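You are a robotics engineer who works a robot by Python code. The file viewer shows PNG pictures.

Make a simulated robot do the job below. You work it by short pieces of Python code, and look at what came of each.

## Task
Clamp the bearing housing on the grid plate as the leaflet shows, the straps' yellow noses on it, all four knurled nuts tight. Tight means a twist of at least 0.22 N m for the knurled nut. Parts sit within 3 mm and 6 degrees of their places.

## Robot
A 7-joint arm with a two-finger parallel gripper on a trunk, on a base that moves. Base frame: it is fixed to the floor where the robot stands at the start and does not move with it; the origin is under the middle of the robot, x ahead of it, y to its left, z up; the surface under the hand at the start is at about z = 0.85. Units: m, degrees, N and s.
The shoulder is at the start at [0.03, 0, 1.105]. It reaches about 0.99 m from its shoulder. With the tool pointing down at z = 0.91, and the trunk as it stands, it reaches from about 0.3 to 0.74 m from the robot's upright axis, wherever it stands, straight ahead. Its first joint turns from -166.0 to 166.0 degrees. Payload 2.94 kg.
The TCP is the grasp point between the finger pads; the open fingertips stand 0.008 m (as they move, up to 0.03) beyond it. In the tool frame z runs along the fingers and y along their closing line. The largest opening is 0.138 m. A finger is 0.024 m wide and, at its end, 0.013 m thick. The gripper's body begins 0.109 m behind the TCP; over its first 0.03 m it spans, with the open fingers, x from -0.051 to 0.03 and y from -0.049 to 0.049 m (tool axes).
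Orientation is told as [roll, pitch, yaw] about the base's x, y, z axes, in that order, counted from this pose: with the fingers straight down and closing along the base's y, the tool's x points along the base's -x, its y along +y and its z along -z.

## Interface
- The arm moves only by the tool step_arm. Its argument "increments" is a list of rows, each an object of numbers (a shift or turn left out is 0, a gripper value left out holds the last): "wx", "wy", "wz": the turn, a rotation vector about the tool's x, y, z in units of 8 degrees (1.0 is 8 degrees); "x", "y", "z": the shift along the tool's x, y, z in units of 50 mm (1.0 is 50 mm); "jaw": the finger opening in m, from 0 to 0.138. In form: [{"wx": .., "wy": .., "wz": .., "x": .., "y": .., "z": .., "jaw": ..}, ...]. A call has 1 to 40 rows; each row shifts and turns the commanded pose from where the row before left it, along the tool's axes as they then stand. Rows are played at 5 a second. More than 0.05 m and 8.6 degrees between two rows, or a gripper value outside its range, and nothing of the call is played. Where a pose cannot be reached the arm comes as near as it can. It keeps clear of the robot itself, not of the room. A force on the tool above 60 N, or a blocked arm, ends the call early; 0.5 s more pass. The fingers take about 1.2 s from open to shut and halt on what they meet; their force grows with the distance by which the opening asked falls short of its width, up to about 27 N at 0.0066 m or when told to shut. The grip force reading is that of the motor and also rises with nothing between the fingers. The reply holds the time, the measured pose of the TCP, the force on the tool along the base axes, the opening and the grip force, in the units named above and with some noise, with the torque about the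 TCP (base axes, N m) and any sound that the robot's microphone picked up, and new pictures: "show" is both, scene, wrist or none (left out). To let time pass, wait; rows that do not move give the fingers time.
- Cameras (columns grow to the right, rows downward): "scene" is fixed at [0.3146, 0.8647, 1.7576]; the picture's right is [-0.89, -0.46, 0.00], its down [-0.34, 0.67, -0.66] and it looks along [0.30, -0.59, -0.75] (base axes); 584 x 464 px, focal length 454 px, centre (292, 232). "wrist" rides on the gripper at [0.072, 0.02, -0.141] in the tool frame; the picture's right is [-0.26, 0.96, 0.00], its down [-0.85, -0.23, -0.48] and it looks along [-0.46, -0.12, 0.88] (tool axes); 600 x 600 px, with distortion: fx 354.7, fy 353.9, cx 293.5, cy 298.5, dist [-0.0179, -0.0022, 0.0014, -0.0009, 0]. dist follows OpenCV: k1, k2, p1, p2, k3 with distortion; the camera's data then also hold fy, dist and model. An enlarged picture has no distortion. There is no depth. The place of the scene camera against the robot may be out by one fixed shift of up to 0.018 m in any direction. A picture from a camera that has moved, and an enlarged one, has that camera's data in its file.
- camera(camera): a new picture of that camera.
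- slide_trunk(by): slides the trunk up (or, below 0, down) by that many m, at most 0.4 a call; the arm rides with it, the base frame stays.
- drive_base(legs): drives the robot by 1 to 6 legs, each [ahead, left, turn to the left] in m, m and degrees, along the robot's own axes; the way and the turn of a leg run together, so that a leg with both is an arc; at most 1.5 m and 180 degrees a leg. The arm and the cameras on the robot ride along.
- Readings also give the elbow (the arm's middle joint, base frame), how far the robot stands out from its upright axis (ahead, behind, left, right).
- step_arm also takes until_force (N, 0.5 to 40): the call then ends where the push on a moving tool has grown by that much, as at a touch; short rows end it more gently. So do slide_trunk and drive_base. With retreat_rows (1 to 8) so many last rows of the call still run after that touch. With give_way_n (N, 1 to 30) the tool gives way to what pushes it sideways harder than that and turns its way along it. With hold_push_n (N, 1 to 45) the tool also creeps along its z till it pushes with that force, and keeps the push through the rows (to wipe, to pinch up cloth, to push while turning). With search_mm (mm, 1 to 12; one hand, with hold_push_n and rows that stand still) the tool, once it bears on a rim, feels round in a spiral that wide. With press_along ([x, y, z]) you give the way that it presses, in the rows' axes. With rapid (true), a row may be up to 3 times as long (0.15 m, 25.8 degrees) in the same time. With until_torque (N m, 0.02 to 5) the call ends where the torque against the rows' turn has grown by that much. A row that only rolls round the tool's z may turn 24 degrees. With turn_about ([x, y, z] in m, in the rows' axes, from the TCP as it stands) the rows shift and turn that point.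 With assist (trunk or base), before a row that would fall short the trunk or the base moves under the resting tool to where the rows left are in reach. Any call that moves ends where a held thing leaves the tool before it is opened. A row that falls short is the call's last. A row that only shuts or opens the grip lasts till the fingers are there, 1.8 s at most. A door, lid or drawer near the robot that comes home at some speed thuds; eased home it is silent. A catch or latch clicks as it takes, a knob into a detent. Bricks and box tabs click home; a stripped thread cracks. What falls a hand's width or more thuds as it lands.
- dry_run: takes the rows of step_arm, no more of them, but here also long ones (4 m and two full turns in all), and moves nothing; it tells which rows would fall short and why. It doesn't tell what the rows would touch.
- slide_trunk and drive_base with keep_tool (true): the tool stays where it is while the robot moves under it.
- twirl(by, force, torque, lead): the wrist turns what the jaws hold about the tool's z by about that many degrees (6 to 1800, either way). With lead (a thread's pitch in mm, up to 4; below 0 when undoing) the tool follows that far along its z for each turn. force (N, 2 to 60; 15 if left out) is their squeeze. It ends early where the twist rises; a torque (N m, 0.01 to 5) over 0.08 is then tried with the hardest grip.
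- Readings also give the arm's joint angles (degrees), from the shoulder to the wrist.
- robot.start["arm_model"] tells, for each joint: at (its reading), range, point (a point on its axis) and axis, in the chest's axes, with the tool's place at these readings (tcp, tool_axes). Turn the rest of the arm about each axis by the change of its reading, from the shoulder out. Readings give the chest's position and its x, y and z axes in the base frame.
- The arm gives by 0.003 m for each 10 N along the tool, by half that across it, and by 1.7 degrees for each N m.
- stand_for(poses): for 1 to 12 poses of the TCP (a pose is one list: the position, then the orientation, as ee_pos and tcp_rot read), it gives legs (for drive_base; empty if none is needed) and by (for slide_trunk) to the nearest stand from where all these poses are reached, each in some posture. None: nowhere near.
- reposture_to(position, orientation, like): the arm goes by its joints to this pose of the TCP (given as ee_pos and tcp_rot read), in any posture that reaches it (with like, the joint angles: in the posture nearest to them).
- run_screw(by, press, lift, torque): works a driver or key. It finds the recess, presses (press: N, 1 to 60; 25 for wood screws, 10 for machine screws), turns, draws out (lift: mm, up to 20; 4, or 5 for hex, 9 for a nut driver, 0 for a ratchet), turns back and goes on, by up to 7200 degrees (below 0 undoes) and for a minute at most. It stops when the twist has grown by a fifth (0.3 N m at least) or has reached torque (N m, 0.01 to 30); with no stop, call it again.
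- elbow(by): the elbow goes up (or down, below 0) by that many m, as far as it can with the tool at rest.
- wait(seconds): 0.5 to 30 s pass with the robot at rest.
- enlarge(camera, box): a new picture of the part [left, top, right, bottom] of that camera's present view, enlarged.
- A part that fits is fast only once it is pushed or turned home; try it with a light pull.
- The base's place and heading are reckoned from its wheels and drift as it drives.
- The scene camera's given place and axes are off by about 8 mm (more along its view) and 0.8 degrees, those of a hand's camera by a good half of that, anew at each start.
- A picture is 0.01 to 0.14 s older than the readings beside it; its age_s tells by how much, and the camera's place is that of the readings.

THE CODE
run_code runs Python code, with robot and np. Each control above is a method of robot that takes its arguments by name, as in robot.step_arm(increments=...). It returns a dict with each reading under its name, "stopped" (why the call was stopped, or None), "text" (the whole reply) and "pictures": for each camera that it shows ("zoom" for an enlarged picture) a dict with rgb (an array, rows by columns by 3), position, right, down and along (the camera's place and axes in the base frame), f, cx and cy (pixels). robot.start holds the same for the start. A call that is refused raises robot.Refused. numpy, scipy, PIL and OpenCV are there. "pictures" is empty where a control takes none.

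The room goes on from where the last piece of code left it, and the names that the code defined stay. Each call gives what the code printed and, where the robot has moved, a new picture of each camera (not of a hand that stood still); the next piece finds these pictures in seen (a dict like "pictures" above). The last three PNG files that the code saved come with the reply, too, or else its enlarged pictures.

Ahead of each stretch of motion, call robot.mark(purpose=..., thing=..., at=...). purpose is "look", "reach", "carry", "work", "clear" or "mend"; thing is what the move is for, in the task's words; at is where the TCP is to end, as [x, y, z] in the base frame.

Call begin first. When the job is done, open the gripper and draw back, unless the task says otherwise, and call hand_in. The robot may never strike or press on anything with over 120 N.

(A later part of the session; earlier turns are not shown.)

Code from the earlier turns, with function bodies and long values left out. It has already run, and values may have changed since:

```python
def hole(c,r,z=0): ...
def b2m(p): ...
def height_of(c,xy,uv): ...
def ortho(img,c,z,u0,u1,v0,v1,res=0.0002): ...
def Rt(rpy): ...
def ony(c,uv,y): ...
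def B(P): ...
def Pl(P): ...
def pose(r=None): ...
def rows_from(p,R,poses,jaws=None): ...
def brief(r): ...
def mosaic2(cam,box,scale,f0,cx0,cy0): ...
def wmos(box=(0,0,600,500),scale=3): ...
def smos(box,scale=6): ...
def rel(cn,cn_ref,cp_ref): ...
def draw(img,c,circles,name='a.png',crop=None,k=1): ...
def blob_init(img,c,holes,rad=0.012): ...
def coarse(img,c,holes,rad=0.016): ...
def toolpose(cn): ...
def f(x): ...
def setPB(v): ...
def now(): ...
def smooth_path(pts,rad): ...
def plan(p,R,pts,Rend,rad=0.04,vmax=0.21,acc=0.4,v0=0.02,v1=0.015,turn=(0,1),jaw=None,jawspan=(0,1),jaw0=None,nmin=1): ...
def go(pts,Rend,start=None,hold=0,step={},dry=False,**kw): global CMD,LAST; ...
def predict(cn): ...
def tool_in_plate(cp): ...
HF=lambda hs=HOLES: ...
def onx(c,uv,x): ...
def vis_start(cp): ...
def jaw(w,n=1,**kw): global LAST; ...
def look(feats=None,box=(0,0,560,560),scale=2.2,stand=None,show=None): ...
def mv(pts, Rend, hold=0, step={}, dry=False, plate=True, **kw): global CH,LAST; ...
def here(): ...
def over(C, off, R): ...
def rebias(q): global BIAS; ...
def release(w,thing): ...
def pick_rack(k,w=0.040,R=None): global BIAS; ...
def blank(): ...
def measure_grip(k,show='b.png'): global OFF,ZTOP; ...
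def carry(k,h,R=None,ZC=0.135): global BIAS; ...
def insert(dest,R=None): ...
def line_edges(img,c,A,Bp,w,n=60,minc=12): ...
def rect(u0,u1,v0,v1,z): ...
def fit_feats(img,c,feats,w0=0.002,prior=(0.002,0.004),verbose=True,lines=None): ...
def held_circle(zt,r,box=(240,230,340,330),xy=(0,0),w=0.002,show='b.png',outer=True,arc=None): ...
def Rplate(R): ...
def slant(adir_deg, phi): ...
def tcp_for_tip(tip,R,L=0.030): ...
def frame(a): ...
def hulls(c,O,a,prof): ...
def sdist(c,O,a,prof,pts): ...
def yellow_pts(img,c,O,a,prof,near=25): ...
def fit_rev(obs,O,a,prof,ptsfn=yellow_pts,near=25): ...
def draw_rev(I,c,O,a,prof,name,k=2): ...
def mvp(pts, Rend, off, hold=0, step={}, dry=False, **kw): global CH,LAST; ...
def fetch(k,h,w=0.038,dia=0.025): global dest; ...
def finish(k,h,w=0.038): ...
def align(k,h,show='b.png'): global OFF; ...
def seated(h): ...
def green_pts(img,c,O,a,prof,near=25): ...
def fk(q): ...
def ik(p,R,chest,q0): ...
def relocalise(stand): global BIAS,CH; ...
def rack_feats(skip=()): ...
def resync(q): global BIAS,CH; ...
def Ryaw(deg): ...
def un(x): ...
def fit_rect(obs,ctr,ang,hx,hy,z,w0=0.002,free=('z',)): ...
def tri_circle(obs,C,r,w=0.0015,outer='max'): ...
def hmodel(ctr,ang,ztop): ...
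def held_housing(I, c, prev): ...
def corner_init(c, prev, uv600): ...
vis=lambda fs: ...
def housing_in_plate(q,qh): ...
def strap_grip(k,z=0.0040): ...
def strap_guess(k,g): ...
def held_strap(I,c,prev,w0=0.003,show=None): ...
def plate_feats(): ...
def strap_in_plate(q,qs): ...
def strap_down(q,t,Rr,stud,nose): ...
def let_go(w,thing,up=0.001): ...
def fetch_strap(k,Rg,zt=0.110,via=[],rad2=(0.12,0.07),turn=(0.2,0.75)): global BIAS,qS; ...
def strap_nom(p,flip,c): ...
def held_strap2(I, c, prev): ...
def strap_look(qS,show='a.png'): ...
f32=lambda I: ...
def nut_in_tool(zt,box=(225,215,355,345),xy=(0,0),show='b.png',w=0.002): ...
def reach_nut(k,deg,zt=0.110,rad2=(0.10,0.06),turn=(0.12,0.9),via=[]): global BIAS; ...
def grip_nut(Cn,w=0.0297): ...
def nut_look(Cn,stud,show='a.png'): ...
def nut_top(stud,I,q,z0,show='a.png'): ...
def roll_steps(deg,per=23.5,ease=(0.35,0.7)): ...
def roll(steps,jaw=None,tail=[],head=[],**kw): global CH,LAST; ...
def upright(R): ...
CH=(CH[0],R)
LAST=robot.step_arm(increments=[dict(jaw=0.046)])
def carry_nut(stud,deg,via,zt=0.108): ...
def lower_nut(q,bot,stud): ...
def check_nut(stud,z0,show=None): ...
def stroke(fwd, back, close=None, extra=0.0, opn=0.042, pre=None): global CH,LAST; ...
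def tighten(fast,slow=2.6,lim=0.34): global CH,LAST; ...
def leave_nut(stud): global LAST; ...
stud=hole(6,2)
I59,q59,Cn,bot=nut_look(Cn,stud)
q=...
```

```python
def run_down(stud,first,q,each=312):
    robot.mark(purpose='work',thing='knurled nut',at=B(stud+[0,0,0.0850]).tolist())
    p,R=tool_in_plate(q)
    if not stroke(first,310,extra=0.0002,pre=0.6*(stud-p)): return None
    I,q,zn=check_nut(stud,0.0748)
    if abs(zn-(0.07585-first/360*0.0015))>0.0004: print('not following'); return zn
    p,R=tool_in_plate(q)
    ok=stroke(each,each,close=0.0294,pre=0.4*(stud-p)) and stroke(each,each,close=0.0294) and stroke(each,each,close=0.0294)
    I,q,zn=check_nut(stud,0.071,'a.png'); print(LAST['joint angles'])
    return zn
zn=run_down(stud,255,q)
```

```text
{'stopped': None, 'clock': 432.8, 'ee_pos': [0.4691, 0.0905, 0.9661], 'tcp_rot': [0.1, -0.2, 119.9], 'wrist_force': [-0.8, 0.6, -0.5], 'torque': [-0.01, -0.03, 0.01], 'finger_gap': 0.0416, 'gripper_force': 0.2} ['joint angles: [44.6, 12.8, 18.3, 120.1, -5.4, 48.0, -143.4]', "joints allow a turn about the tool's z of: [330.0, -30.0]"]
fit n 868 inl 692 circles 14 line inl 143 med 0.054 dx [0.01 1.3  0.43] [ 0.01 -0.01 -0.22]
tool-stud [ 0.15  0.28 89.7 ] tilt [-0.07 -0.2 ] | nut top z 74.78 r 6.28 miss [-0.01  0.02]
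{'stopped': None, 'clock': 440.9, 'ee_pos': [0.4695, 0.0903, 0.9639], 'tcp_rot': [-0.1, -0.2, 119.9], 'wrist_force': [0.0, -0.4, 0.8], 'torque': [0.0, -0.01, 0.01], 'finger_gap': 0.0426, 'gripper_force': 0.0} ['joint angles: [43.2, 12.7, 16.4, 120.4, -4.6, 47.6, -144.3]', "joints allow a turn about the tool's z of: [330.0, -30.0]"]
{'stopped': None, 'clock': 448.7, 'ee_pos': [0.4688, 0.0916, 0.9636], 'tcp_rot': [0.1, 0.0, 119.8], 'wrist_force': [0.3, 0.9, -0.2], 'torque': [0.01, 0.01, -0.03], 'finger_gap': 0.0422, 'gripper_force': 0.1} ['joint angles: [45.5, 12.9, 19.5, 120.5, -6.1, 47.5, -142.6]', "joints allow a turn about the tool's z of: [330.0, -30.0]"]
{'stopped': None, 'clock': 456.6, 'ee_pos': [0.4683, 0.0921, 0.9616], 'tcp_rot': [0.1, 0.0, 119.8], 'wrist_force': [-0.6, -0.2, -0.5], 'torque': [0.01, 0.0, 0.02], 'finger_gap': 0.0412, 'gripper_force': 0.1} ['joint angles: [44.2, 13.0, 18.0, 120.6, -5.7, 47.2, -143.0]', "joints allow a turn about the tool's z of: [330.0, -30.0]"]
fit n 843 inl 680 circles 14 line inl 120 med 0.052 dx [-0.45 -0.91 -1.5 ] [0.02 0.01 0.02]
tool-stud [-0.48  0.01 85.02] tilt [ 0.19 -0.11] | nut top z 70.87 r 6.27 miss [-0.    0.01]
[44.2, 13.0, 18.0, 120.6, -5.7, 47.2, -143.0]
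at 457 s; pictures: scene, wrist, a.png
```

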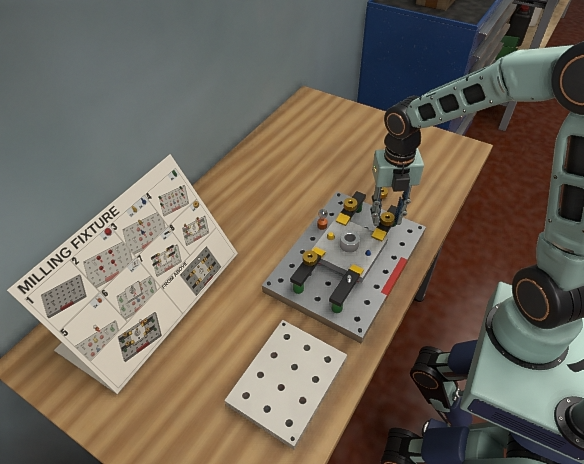

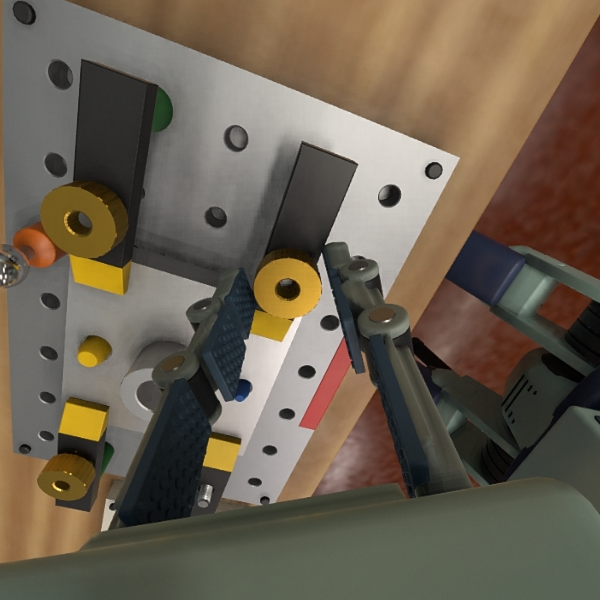

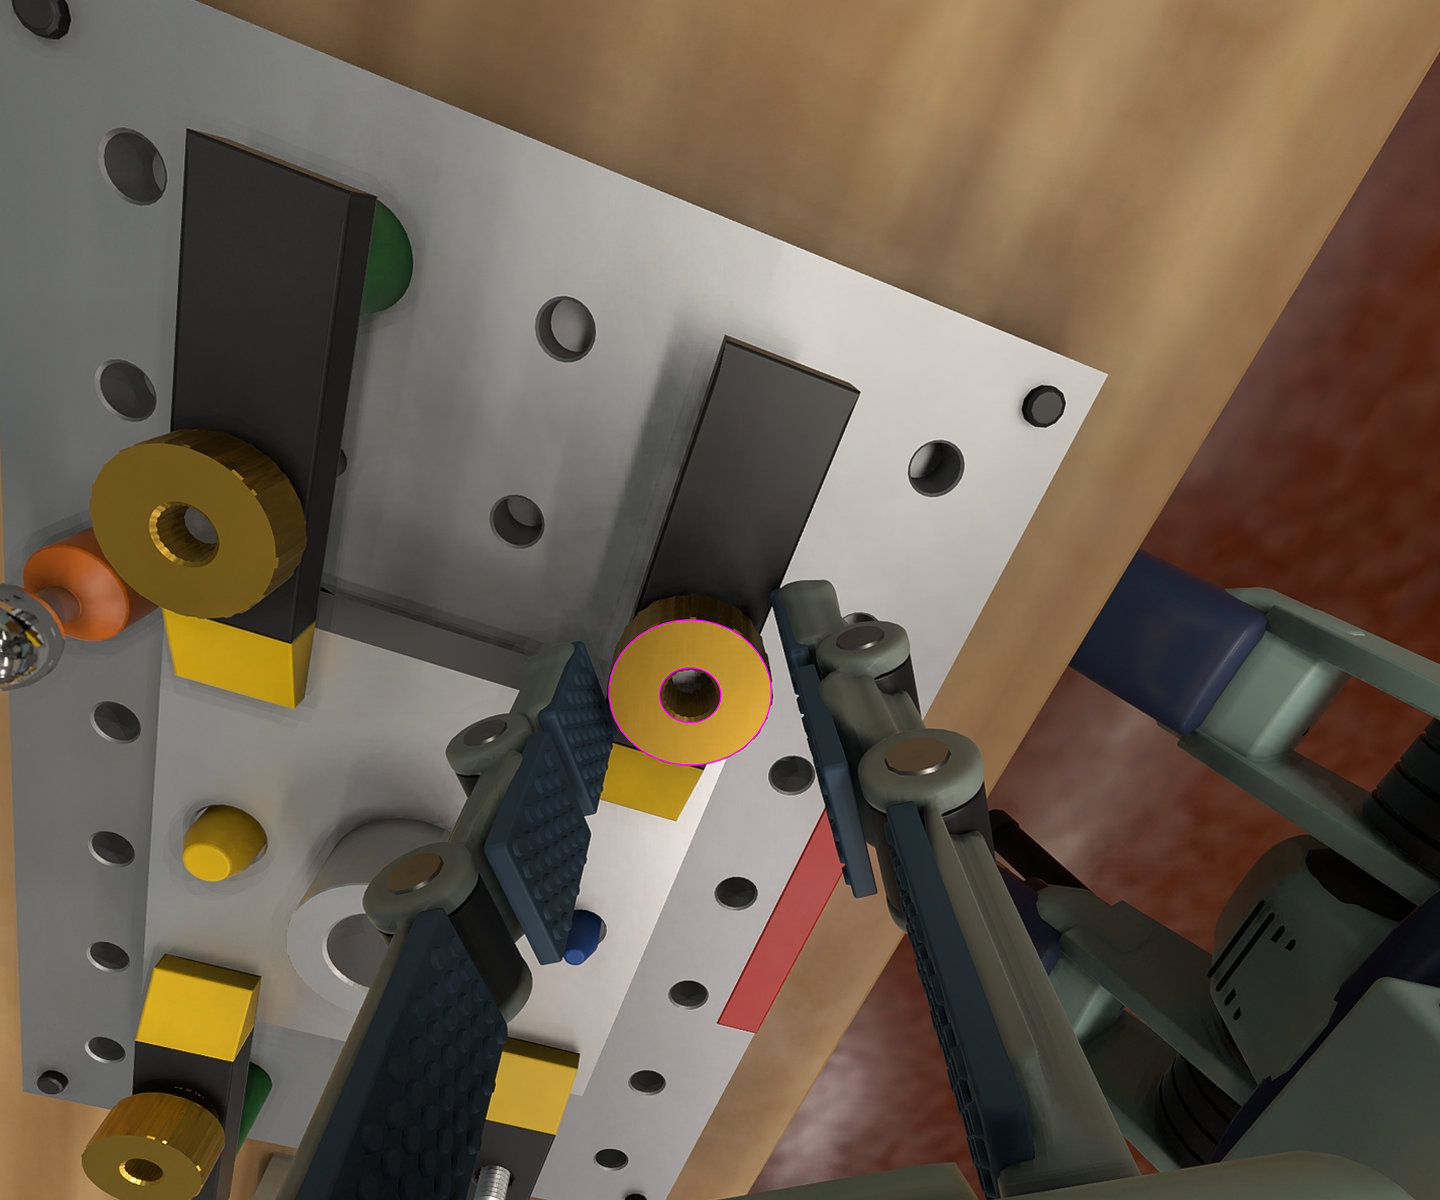

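```python
tighten(252)
I,q,zn=check_nut(stud,0.0697,'a.png')
```

```text
{'stopped': 'stopped in row 29: the torque grew by the amount asked; the commanded pose is now the measured one', 'clock': 465.8, 'ee_pos': [0.4683, 0.0903, 0.9593], 'tcp_rot': [-0.1, -0.2, -168.3], 'wrist_force': [0.2, 0.6, 1.6], 'torque': [-0.11, -0.03, -0.1], 'finger_gap': 0.0327, 'gripper_force': 26.4} ['joint angles: [8.3, 13.5, -22.0, 120.6, 6.8, 47.1, 133.5]', "joints allow a turn about the tool's z of: [40.0, -320.0]", 'stopped in row 29: the torque grew by the amount asked; the commanded pose is now the measured one']
turned 288.1 of 319.6
{'stopped': None, 'clock': 466.6, 'ee_pos': [0.4684, 0.0903, 0.9593], 'tcp_rot': [0.0, -0.1, -170.5], 'wrist_force': [0.1, -0.4, -0.6], 'torque': [-0.01, 0.0, 0.33], 'finger_gap': 0.0327, 'gripper_force': 26.3} ['mean force: [-0.14, -0.08, 0.42]', 'joint angles: [8.0, 13.5, -22.4, 120.6, 6.9, 47.1, 135.6]', "joints allow a turn about the tool's z of: [40.0, -360.0]"]
turned 290.3 twist 0.33 [8.0, 13.5, -22.4, 120.6, 6.9, 47.1, 135.6]
fit n 336 inl 273 circles 5 line inl 62 med 0.054 dx [-0.48  0.96 -0.78] [-0.04 -0.03  0.03]
tool-stud [ 0.02  0.29 84.21] tilt [ 0.06 -0.07] | nut top z 69.72 r 6.29 miss [-0.04  0.  ]
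at 467 s; pictures: scene, wrist, a.png
```

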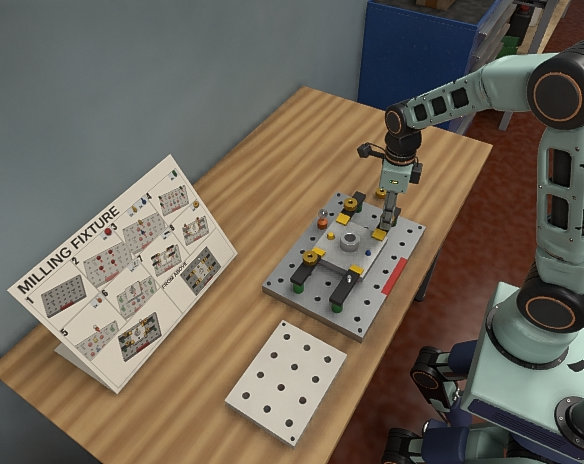

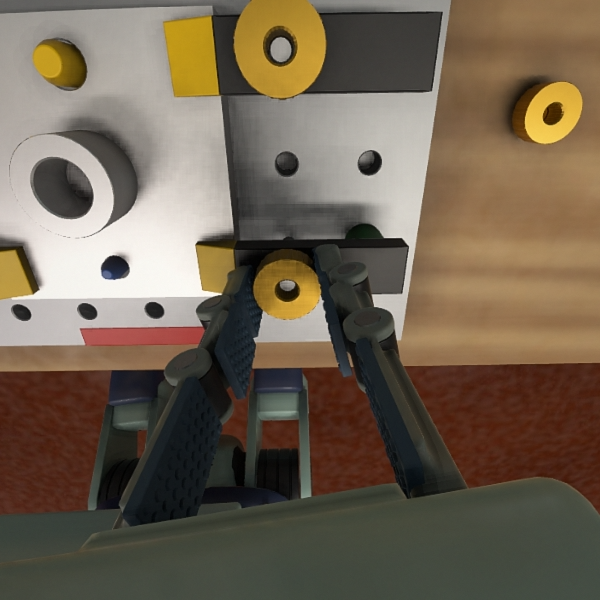

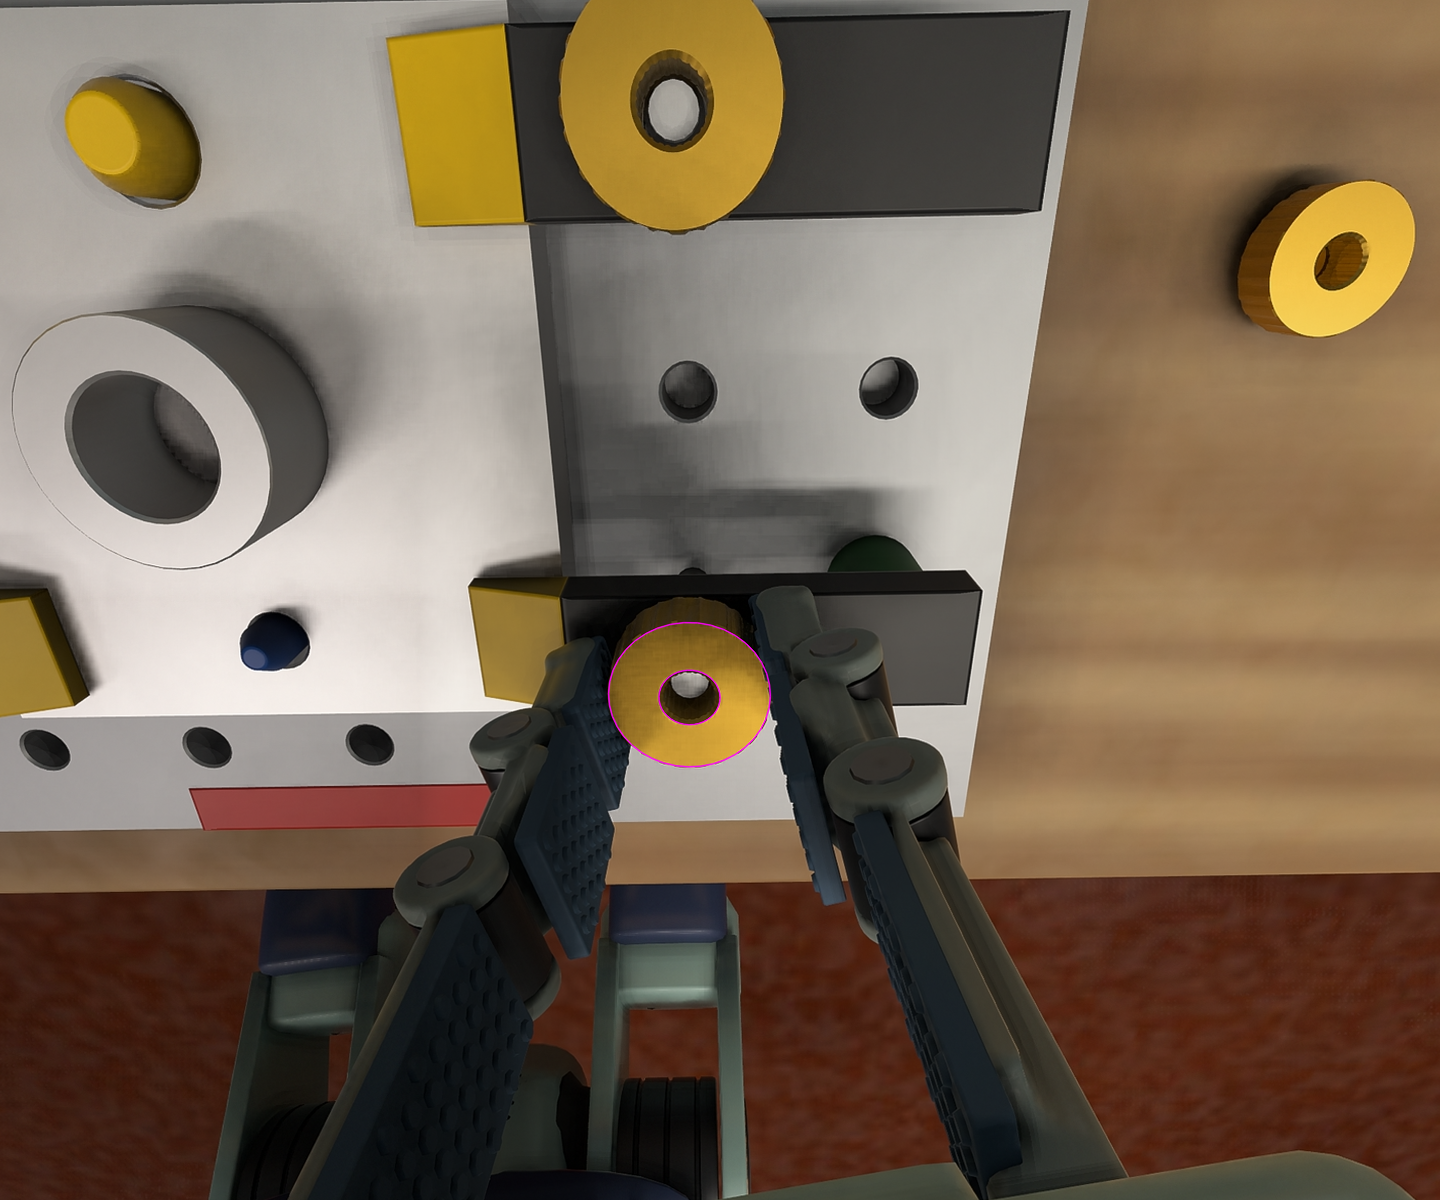

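```python
leave_nut(stud)
Cn=reach_nut('n2',-60,zt=0.118,rad2=(0.06,0.06),turn=(0.08,0.92)); print(LAST['joint angles'])
if abs(Cn[0])<0.002 and abs(Cn[1])<0.002 and abs(Cn[2]-0.0155)<0.002: Cn=grip_nut(Cn*[0.8,1,1],0.0294)
```

```text
{'stopped': None, 'clock': 467.2, 'ee_pos': [0.4683, 0.0902, 0.9593], 'tcp_rot': [0.0, -0.1, -171.0], 'wrist_force': [0.4, -0.4, -0.2], 'torque': [0.01, -0.01, -0.01], 'finger_gap': 0.0459, 'gripper_force': 0.1} ['mean force: [-0.21, -0.08, -0.21]', 'joint angles: [7.9, 13.5, -22.5, 120.7, 6.9, 47.1, 136.0]', "joints allow a turn about the tool's z of: [40.0, -360.0]"]
fit n 352 inl 281 circles 5 line inl 61 med 0.056 dx [-2.09 -0.23 -1.19] [-0.05 -0.1   0.07]
tool-stud [ 0.09  0.31 84.24] tilt [ 0.09 -0.11] | nut top z 69.63 r 6.28 miss [-0.07  0.  ]
{'stopped': None, 'clock': 471.5, 'ee_pos': [0.5293, -0.0753, 0.8826], 'tcp_rot': [-0.1, 0.0, -65.3], 'wrist_force': [0.1, 0.3, -0.1], 'torque': [0.02, 0.02, -0.02], 'finger_gap': 0.0498, 'gripper_force': 0.0} ['mean force: [0.07, -0.46, -0.49]', 'joint angles: [37.2, 38.8, -4.9, 93.1, 4.0, 48.4, 21.2]', "joints allow a turn about the tool's z of: [190.0, -240.0]"]
  rows 21 meas-cmd mm [-0.52  0.55 -0.2 ] deg [ 0.04  0.2  -0.12] plate [258.4  25.4   7.3]
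nut top in tool [-0.55  0.7  15.99] res 0.008 48 | bore [-0.56  0.7  15.99] 6.3
[37.2, 38.8, -4.9, 93.1, 4.0, 48.4, 21.2]
{'stopped': None, 'clock': 472.9, 'ee_pos': [0.5295, -0.0753, 0.8827], 'tcp_rot': [0.0, 0.0, -65.3], 'wrist_force': [-0.7, 0.0, -0.1], 'torque': [-0.03, 0.01, 0.02], 'finger_gap': 0.0339, 'gripper_force': 16.2} ['mean force: [0.16, 0.09, -0.03]', 'joint angles: [37.2, 38.8, -4.8, 93.1, 4.0, 48.4, 21.2]', "joints allow a turn about the tool's z of: [190.0, -240.0]"]
  rows 4 meas-cmd mm [-0.56  0.96 -0.1 ] deg [ 0.04  0.14 -0.12] plate [258.3  25.6   7.4]
nut top in tool [-0.32 -0.18 15.69] res 0.009 48 | bore [-0.33 -0.18 15.69] 6.3
at 473 s; pictures: scene, wrist, b.png
```

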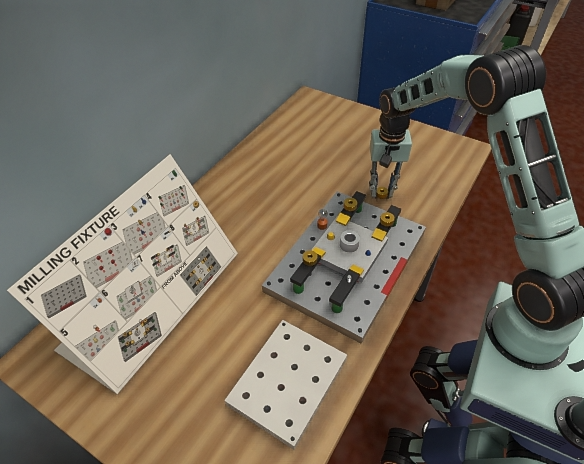

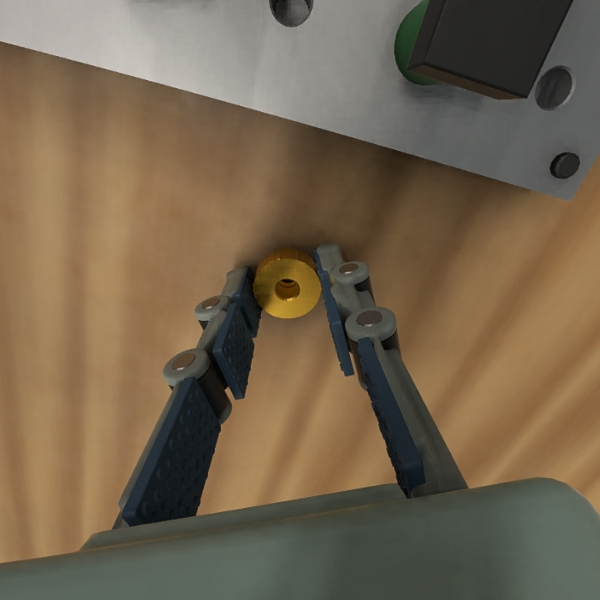

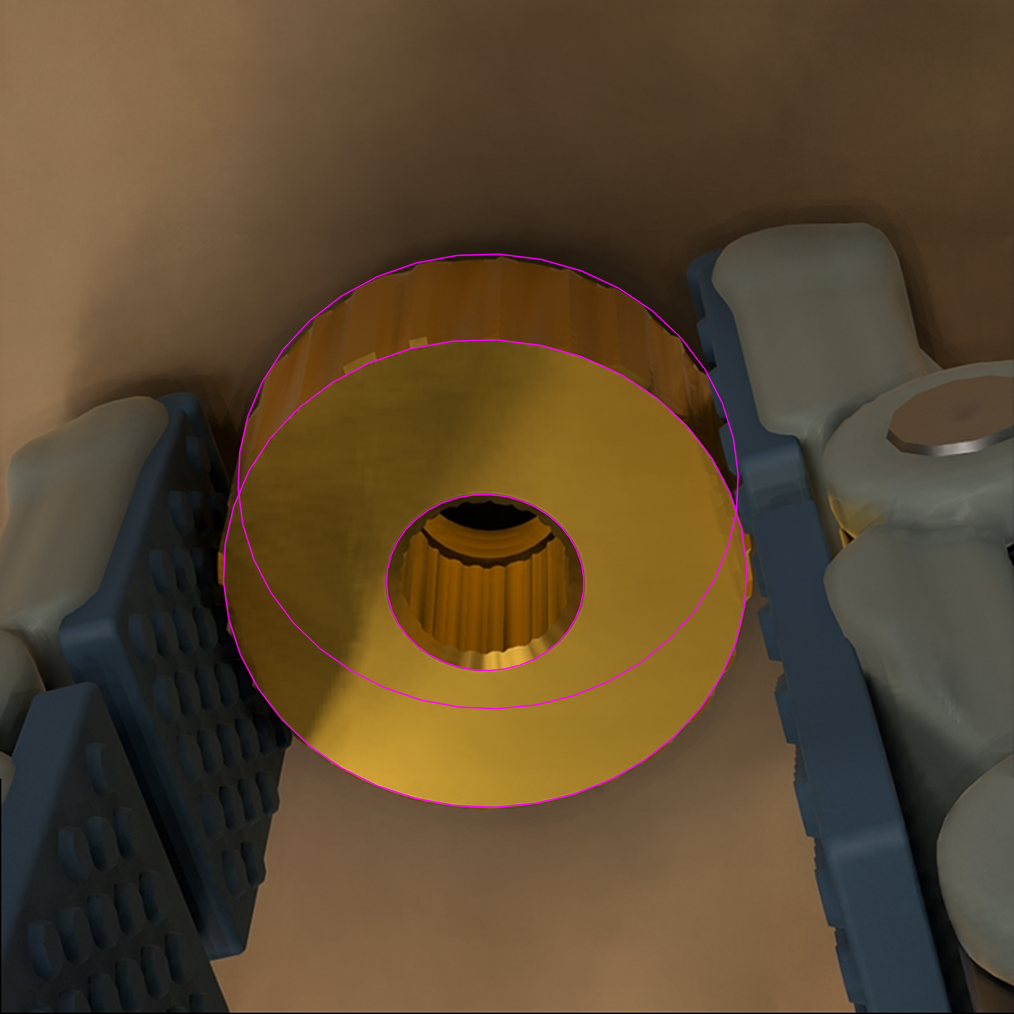

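```python
stud=hole(2,2)
carry_nut(stud,95,(0.226,0.019),zt=0.117)
I60,q60,Cn,bot=nut_look(Cn,stud); print(LAST['joint angles'])
if not LAST['stopped'] and np.hypot(*(bot-stud)[:2])<0.002 and 0.063<bot[2]<0.068:
    lower_nut(q60,bot+0.25*np.r_[(stud-bot)[:2],0],stud)
    I,q,zn=check_nut(stud,0.076,'c.png'); resync(q)
print(robot.dry_run(increments=[dict(wz=float(s/8)) for s in np.r_[roll_steps(255),roll_steps(-310)]])['text'])
```

```text
{'stopped': None, 'clock': 478.8, 'ee_pos': [0.487, 0.2883, 0.9778], 'tcp_rot': [-0.1, -0.1, 89.6], 'wrist_force': [0.6, -0.7, -2.1], 'torque': [-0.01, -0.01, 0.06], 'finger_gap': 0.0339, 'gripper_force': 16.0} ['mean force: [0.28, 0.1, -1.63]', 'joint angles: [27.3, 7.9, 31.4, 124.9, -5.3, 48.3, -82.7]', "joints allow a turn about the tool's z of: [260.0, -150.0]"]
  rows 29 meas-cmd mm [-1.59  0.12  1.48] deg [ 0.15 -0.   -0.14] plate [-99.6 -51.8 102. ]
fit n 970 inl 579 circles 8 line inl 132 med 0.096 dx [ 0.15  1.78 -1.15] [ 0.08  0.03 -0.07]
nut top in tool [-0.24 -0.13 15.46] res 0.041 48 | bore [-0.21 -0.16 15.46] 6.3
tool [-99.53 -49.67 100.9 ] tilt [-0.17  0.07] cmd [-99.67 -50.16 100.5 ] | nut underside - stud [ 0.11  0.49 65.44]
[27.3, 7.9, 31.4, 124.9, -5.3, 48.3, -82.7]
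{'stopped': "stopped in row 8: the force on the tool changed by as much as was asked; the commanded pose now lies on the row's line, as far along as the tool got", 'clock': 480.9, 'ee_pos': [0.4858, 0.2898, 0.968], 'tcp_rot': [-0.1, -0.1, 89.6], 'wrist_force': [-0.2, -0.3, 0.8], 'torque': [-0.03, -0.01, 0.01], 'finger_gap': 0.0339, 'gripper_force': 16.5} ['joint angles: [30.4, 9.3, 35.0, 125.6, -7.1, 46.8, -80.9]', "joints allow a turn about the tool's z of: [260.0, -150.0]", "stopped in row 8: the force on the tool changed by as much as was asked; the commanded pose now lies on the row's line, as far along as the tool got"]
STOPPED clock: 480.9
ee_pos: [0.4858, 0.2898, 0.968]
tcp_rot: [-0.1, -0.1, 89.6]
wrist_force: [-0.2, -0.3, 0.8]
torque: [-0.03, -0.01, 0.01]
finger_gap: 0.0339
gripper_force: 16.5
joint angles: [30.4, 9.3, 35.0, 125.6, -7.1, 46.8, -80.9]
elbow: [0.2102, 0.2478, 1.4523]
joints allow a turn about the tool's z of: [260.0, -150.0]
trunk travel left (down, up): [-0.323, 0.13]
robot x, y, heading: [0.0991, 0.2745, -0.4]
stands out: [0.438, 0.283, 0.283, 0.283]
chest position: [0.0968, 0.2777, 1.1029]
chest axes: [[1.0, -0.0067, 0.0], [0.0067, 1.0, 0.0], [0.0, 0.0, 1.0]]
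stopped in row 8: the force on the tool changed by as much as was asked; the commanded pose now lies on the row's line, as far along as the tool got
  rows 10 meas-cmd mm [ 0.47 -0.17  0.4 ] deg [0. 0. 0.] plate [-100.1  -51.    93.7]
fit n 925 inl 541 circles 6 line inl 126 med 0.11 dx [ 0.21  0.9  -2.08] [ 0.03 -0.05  0.  ]
tool-stud [ 0.26 -0.06 91.59] tilt [-0.13  0.04] | nut top z 76.05 r 6.29 miss [0.01 0.06]
every row is in reach
at 481 s; pictures: scene, wrist, b.png, a.png, c.png
```

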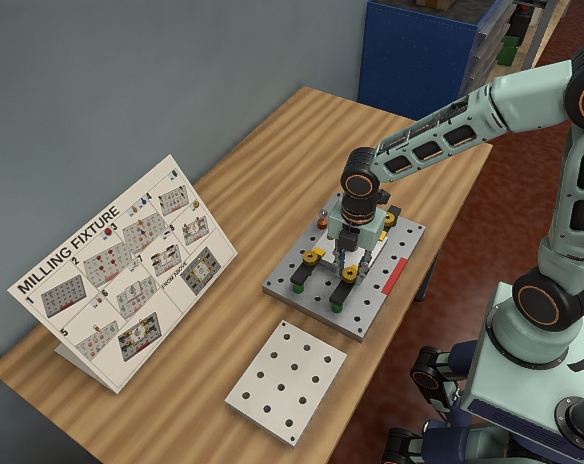

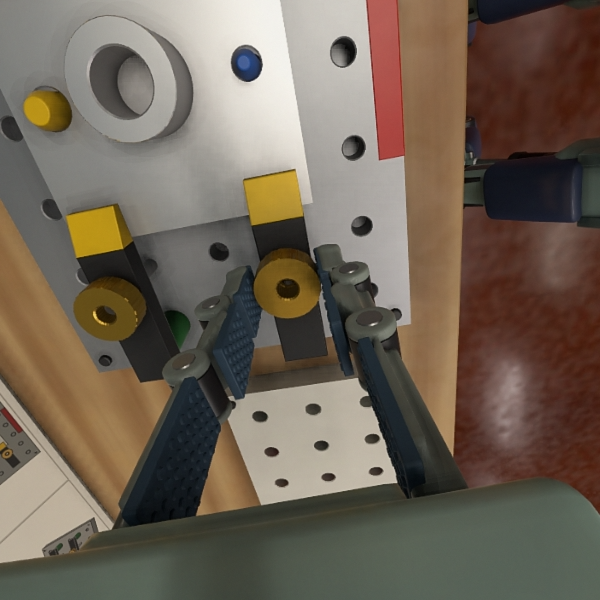

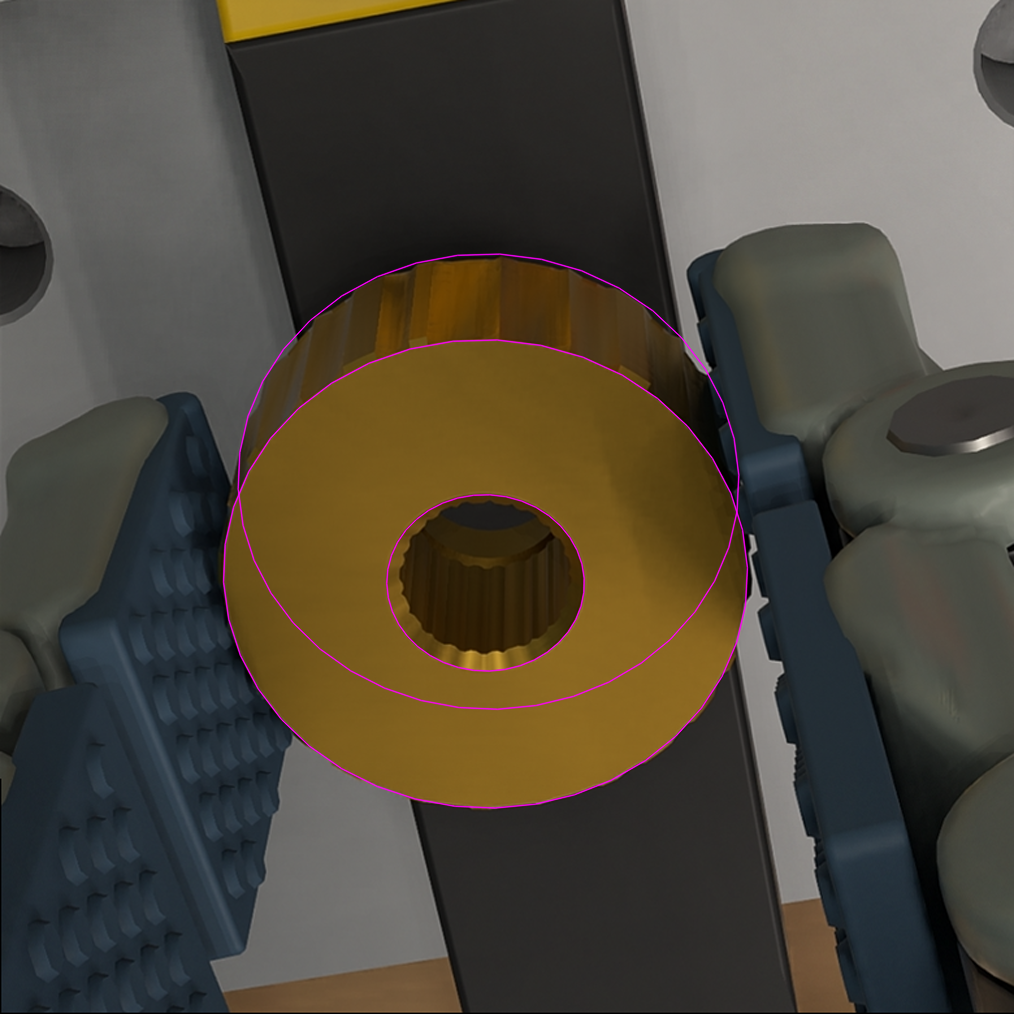

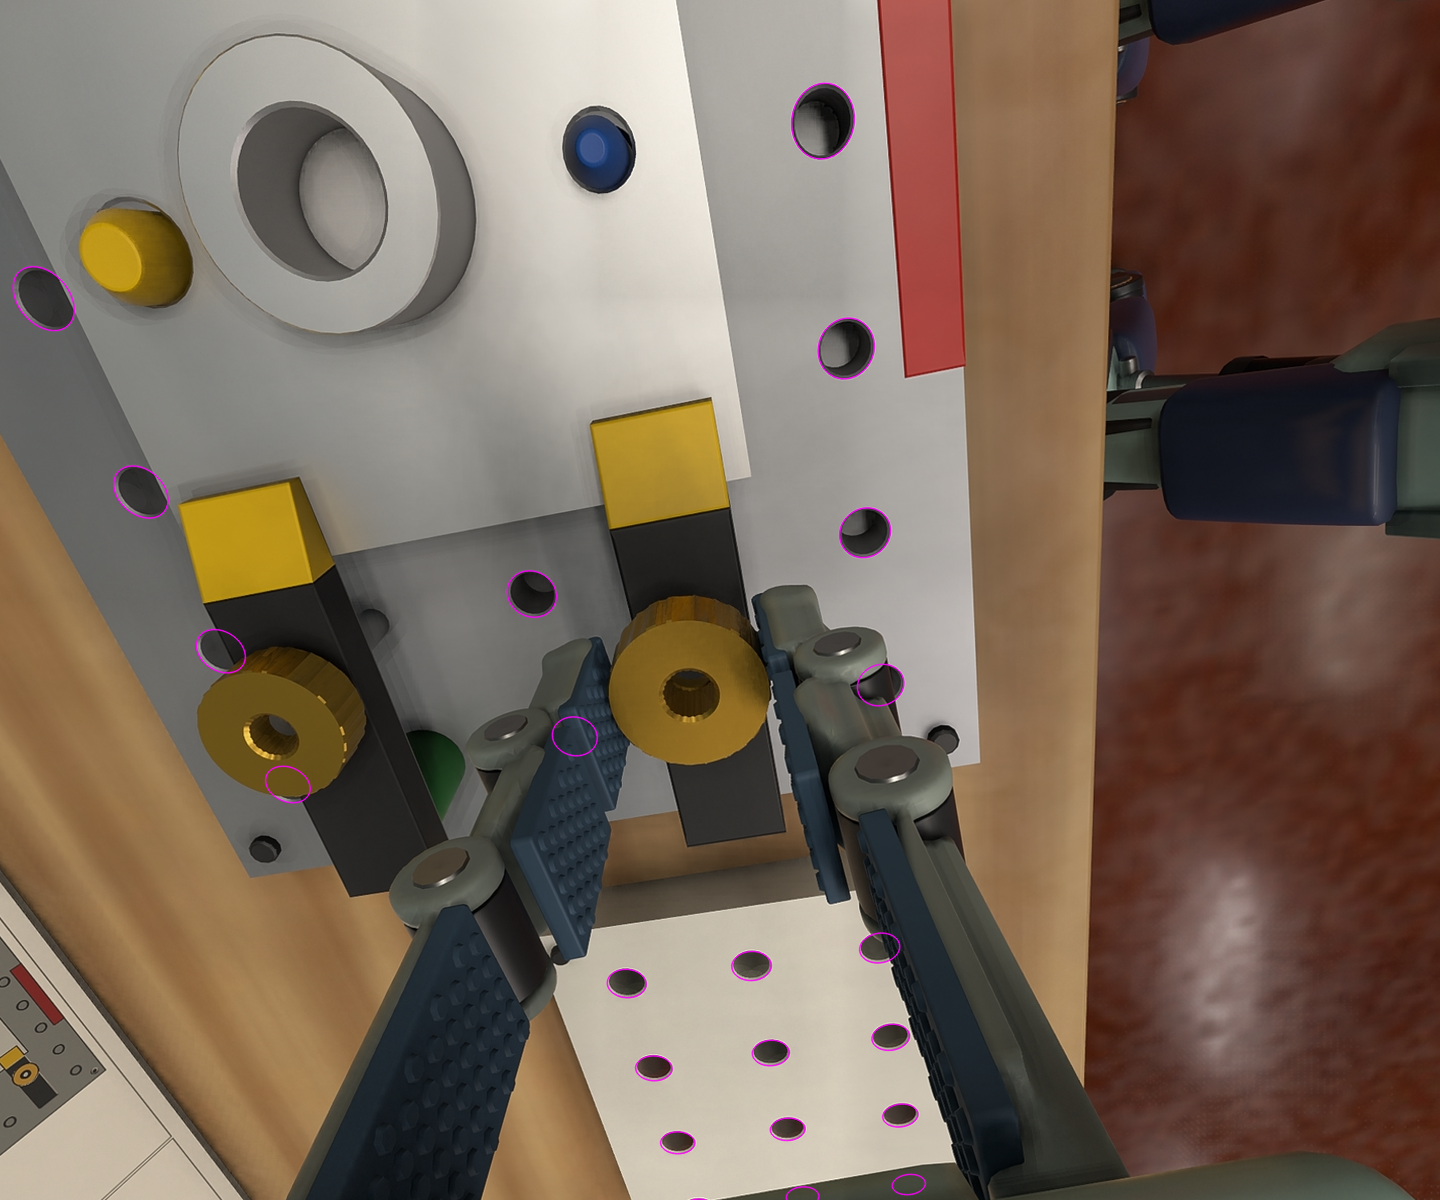

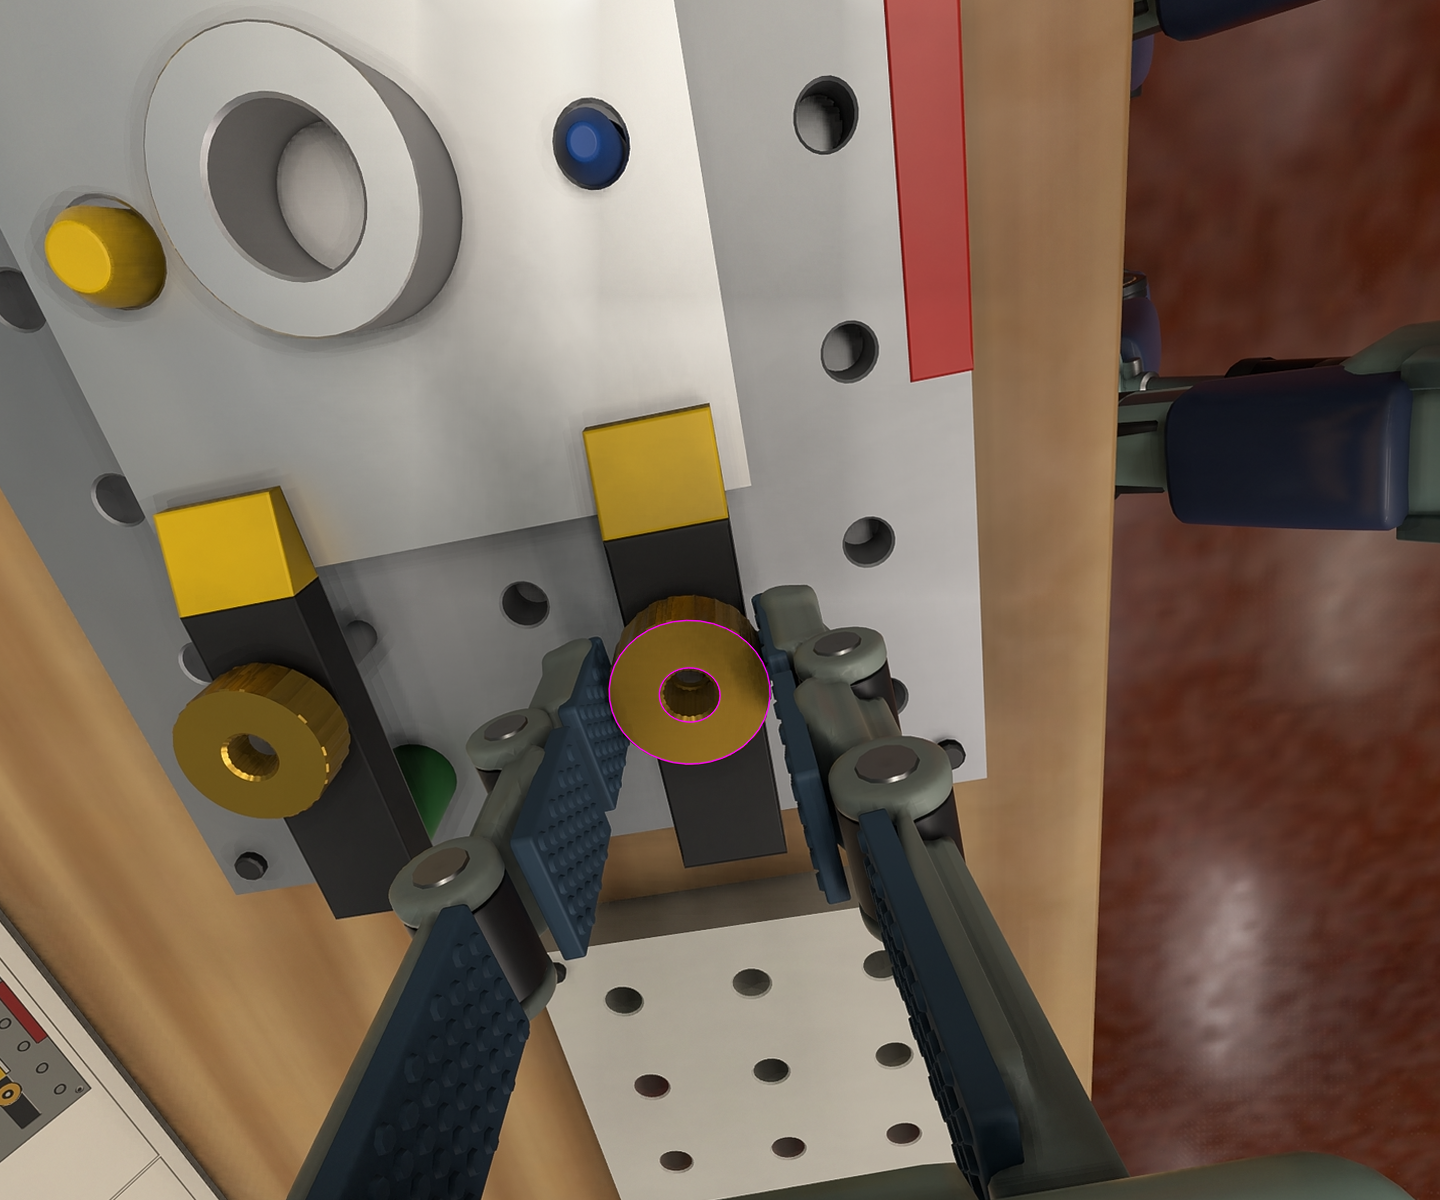

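```python
zn=run_down(stud,248,q)
```

```text
{'stopped': None, 'clock': 487.7, 'ee_pos': [0.4853, 0.2886, 0.9668], 'tcp_rot': [0.0, 0.0, 152.1], 'wrist_force': [-0.9, 0.8, -0.2], 'torque': [-0.02, 0.02, 0.0], 'finger_gap': 0.0411, 'gripper_force': 0.1} ['joint angles: [37.3, 10.4, 42.8, 125.6, -9.5, 47.2, -141.0]', "joints allow a turn about the tool's z of: [320.0, -80.0]"]
fit n 1082 inl 670 circles 9 line inl 168 med 0.094 dx [-0.6   0.7  -1.55] [0.01 0.03 0.04]
tool-stud [ 0.33 -0.54 90.61] tilt [-0.09 -0.08] | nut top z 74.91 r 6.27 miss [ 0. -0.]
{'stopped': None, 'clock': 495.6, 'ee_pos': [0.4873, 0.29, 0.9649], 'tcp_rot': [-0.3, 0.2, 152.1], 'wrist_force': [-0.2, -0.1, 0.0], 'torque': [0.0, -0.03, 0.01], 'finger_gap': 0.0425, 'gripper_force': 0.1} ['joint angles: [37.3, 10.6, 42.9, 126.0, -9.8, 46.3, -140.6]', "joints allow a turn about the tool's z of: [320.0, -80.0]"]
{'stopped': None, 'clock': 503.4, 'ee_pos': [0.4864, 0.2895, 0.9631], 'tcp_rot': [0.2, 0.0, 152.0], 'wrist_force': [0.9, 0.0, 0.2], 'torque': [0.05, 0.01, 0.02], 'finger_gap': 0.0414, 'gripper_force': 0.1} ['joint angles: [37.1, 11.1, 42.9, 125.7, -10.5, 46.7, -139.9]', "joints allow a turn about the tool's z of: [320.0, -80.0]"]
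{'stopped': None, 'clock': 511.5, 'ee_pos': [0.4866, 0.2896, 0.9623], 'tcp_rot': [0.1, 0.0, 151.7], 'wrist_force': [-0.5, 0.5, 0.0], 'torque': [0.01, 0.01, -0.04], 'finger_gap': 0.0426, 'gripper_force': 0.1} ['joint angles: [36.8, 10.9, 42.4, 126.0, -10.3, 46.3, -139.8]', "joints allow a turn about the tool's z of: [320.0, -80.0]"]
fit n 1086 inl 652 circles 9 line inl 161 med 0.099 dx [-0.88  0.96 -1.69] [-0.09 -0.07  0.04]
tool-stud [ 0.26  0.24 86.23] tilt [0.05 0.13] | nut top z 70.98 r 6.27 miss [-0.01  0.01]
[36.8, 10.9, 42.4, 126.0, -10.3, 46.3, -139.8]
at 512 s; pictures: scene, wrist, a.png
```

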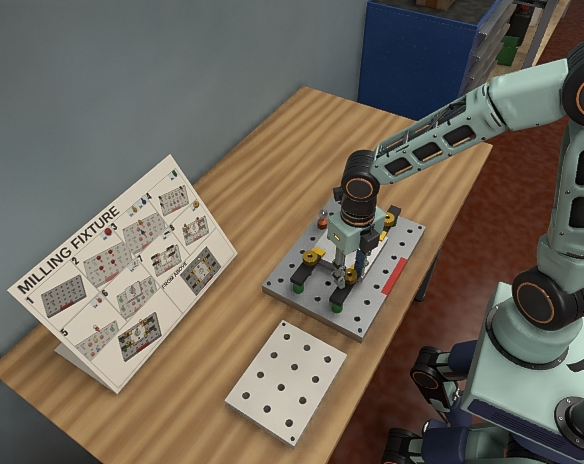

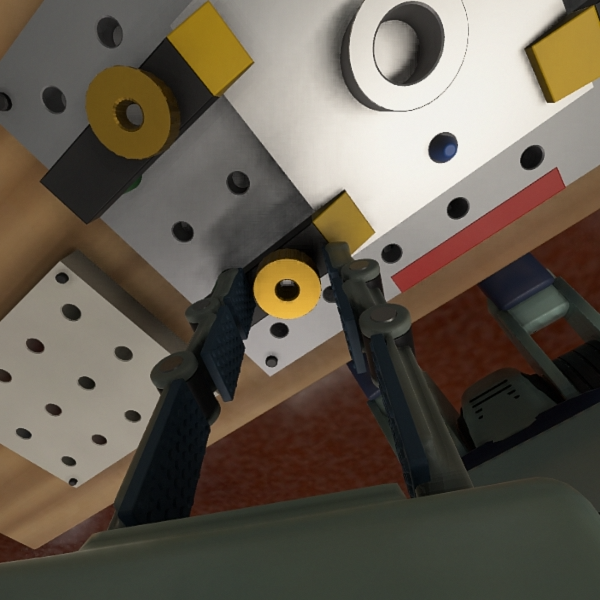

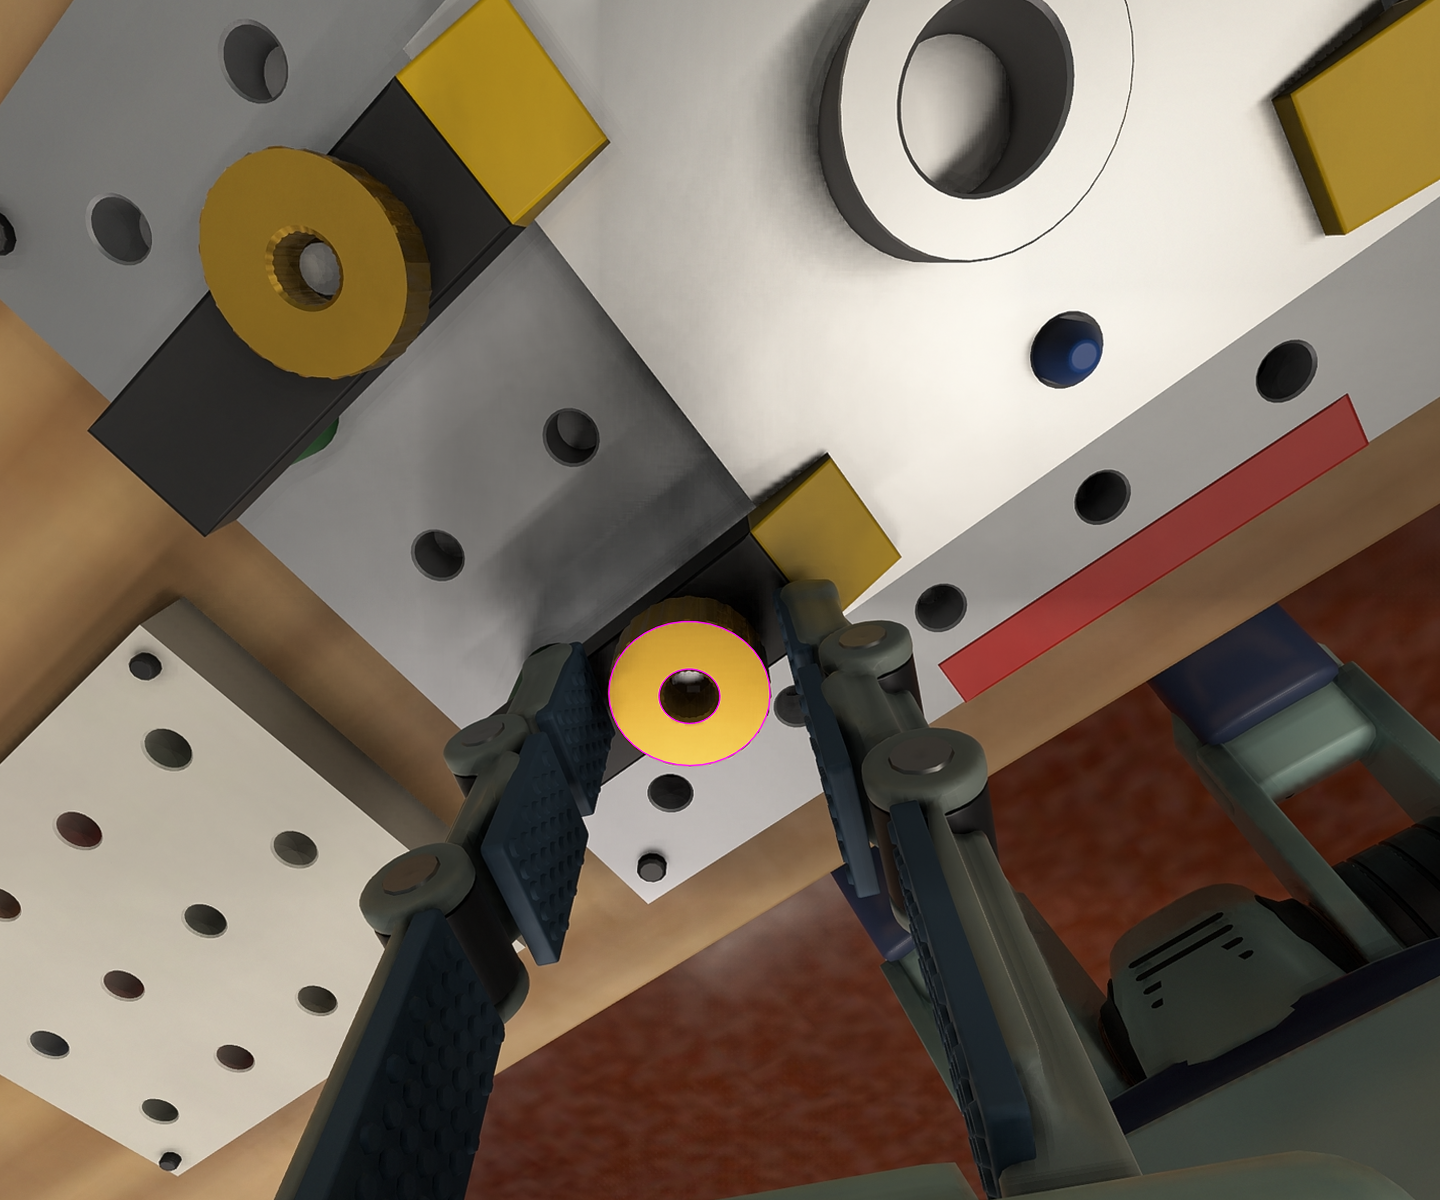

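```python
tighten(262,lim=0.35)
I,q,zn=check_nut(stud,0.0697,'a.png')
```

```text
{'stopped': 'stopped in row 37: the torque grew by the amount asked; the commanded pose is now the measured one', 'clock': 522.2, 'ee_pos': [0.4878, 0.2909, 0.9601], 'tcp_rot': [0.1, -0.2, -163.3], 'wrist_force': [-0.1, 0.5, -1.2], 'torque': [-0.01, 0.01, -0.13], 'finger_gap': 0.0329, 'gripper_force': 26.5} ['joint angles: [2.6, 8.8, 5.4, 125.7, -1.2, 45.7, 166.4]', "joints allow a turn about the tool's z of: [10.0, -360.0]", 'stopped in row 37: the torque grew by the amount asked; the commanded pose is now the measured one']
turned 315.0 of 327.0
{'stopped': None, 'clock': 523.0, 'ee_pos': [0.4878, 0.2908, 0.9601], 'tcp_rot': [-0.1, -0.2, -165.4], 'wrist_force': [0.1, -0.9, 0.4], 'torque': [-0.01, -0.05, 0.19], 'finger_gap': 0.0329, 'gripper_force': 25.3} ['mean force: [-0.05, -0.08, 0.31]', 'joint angles: [2.3, 8.8, 5.1, 125.7, -1.2, 45.7, 168.5]', "joints allow a turn about the tool's z of: [0.0, -360.0]"]
turned 317.1 twist 0.19 [2.3, 8.8, 5.1, 125.7, -1.2, 45.7, 168.5]
fit n 585 inl 390 circles 5 line inl 130 med 0.083 dx [-1.1   0.35 -2.  ] [0.08 0.03 0.08]
tool-stud [-0.23  0.91 84.41] tilt [ 0.11 -0.15] | nut top z 69.71 r 6.27 miss [-0.04 -0.  ]
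at 523 s; pictures: scene, wrist, a.png
```

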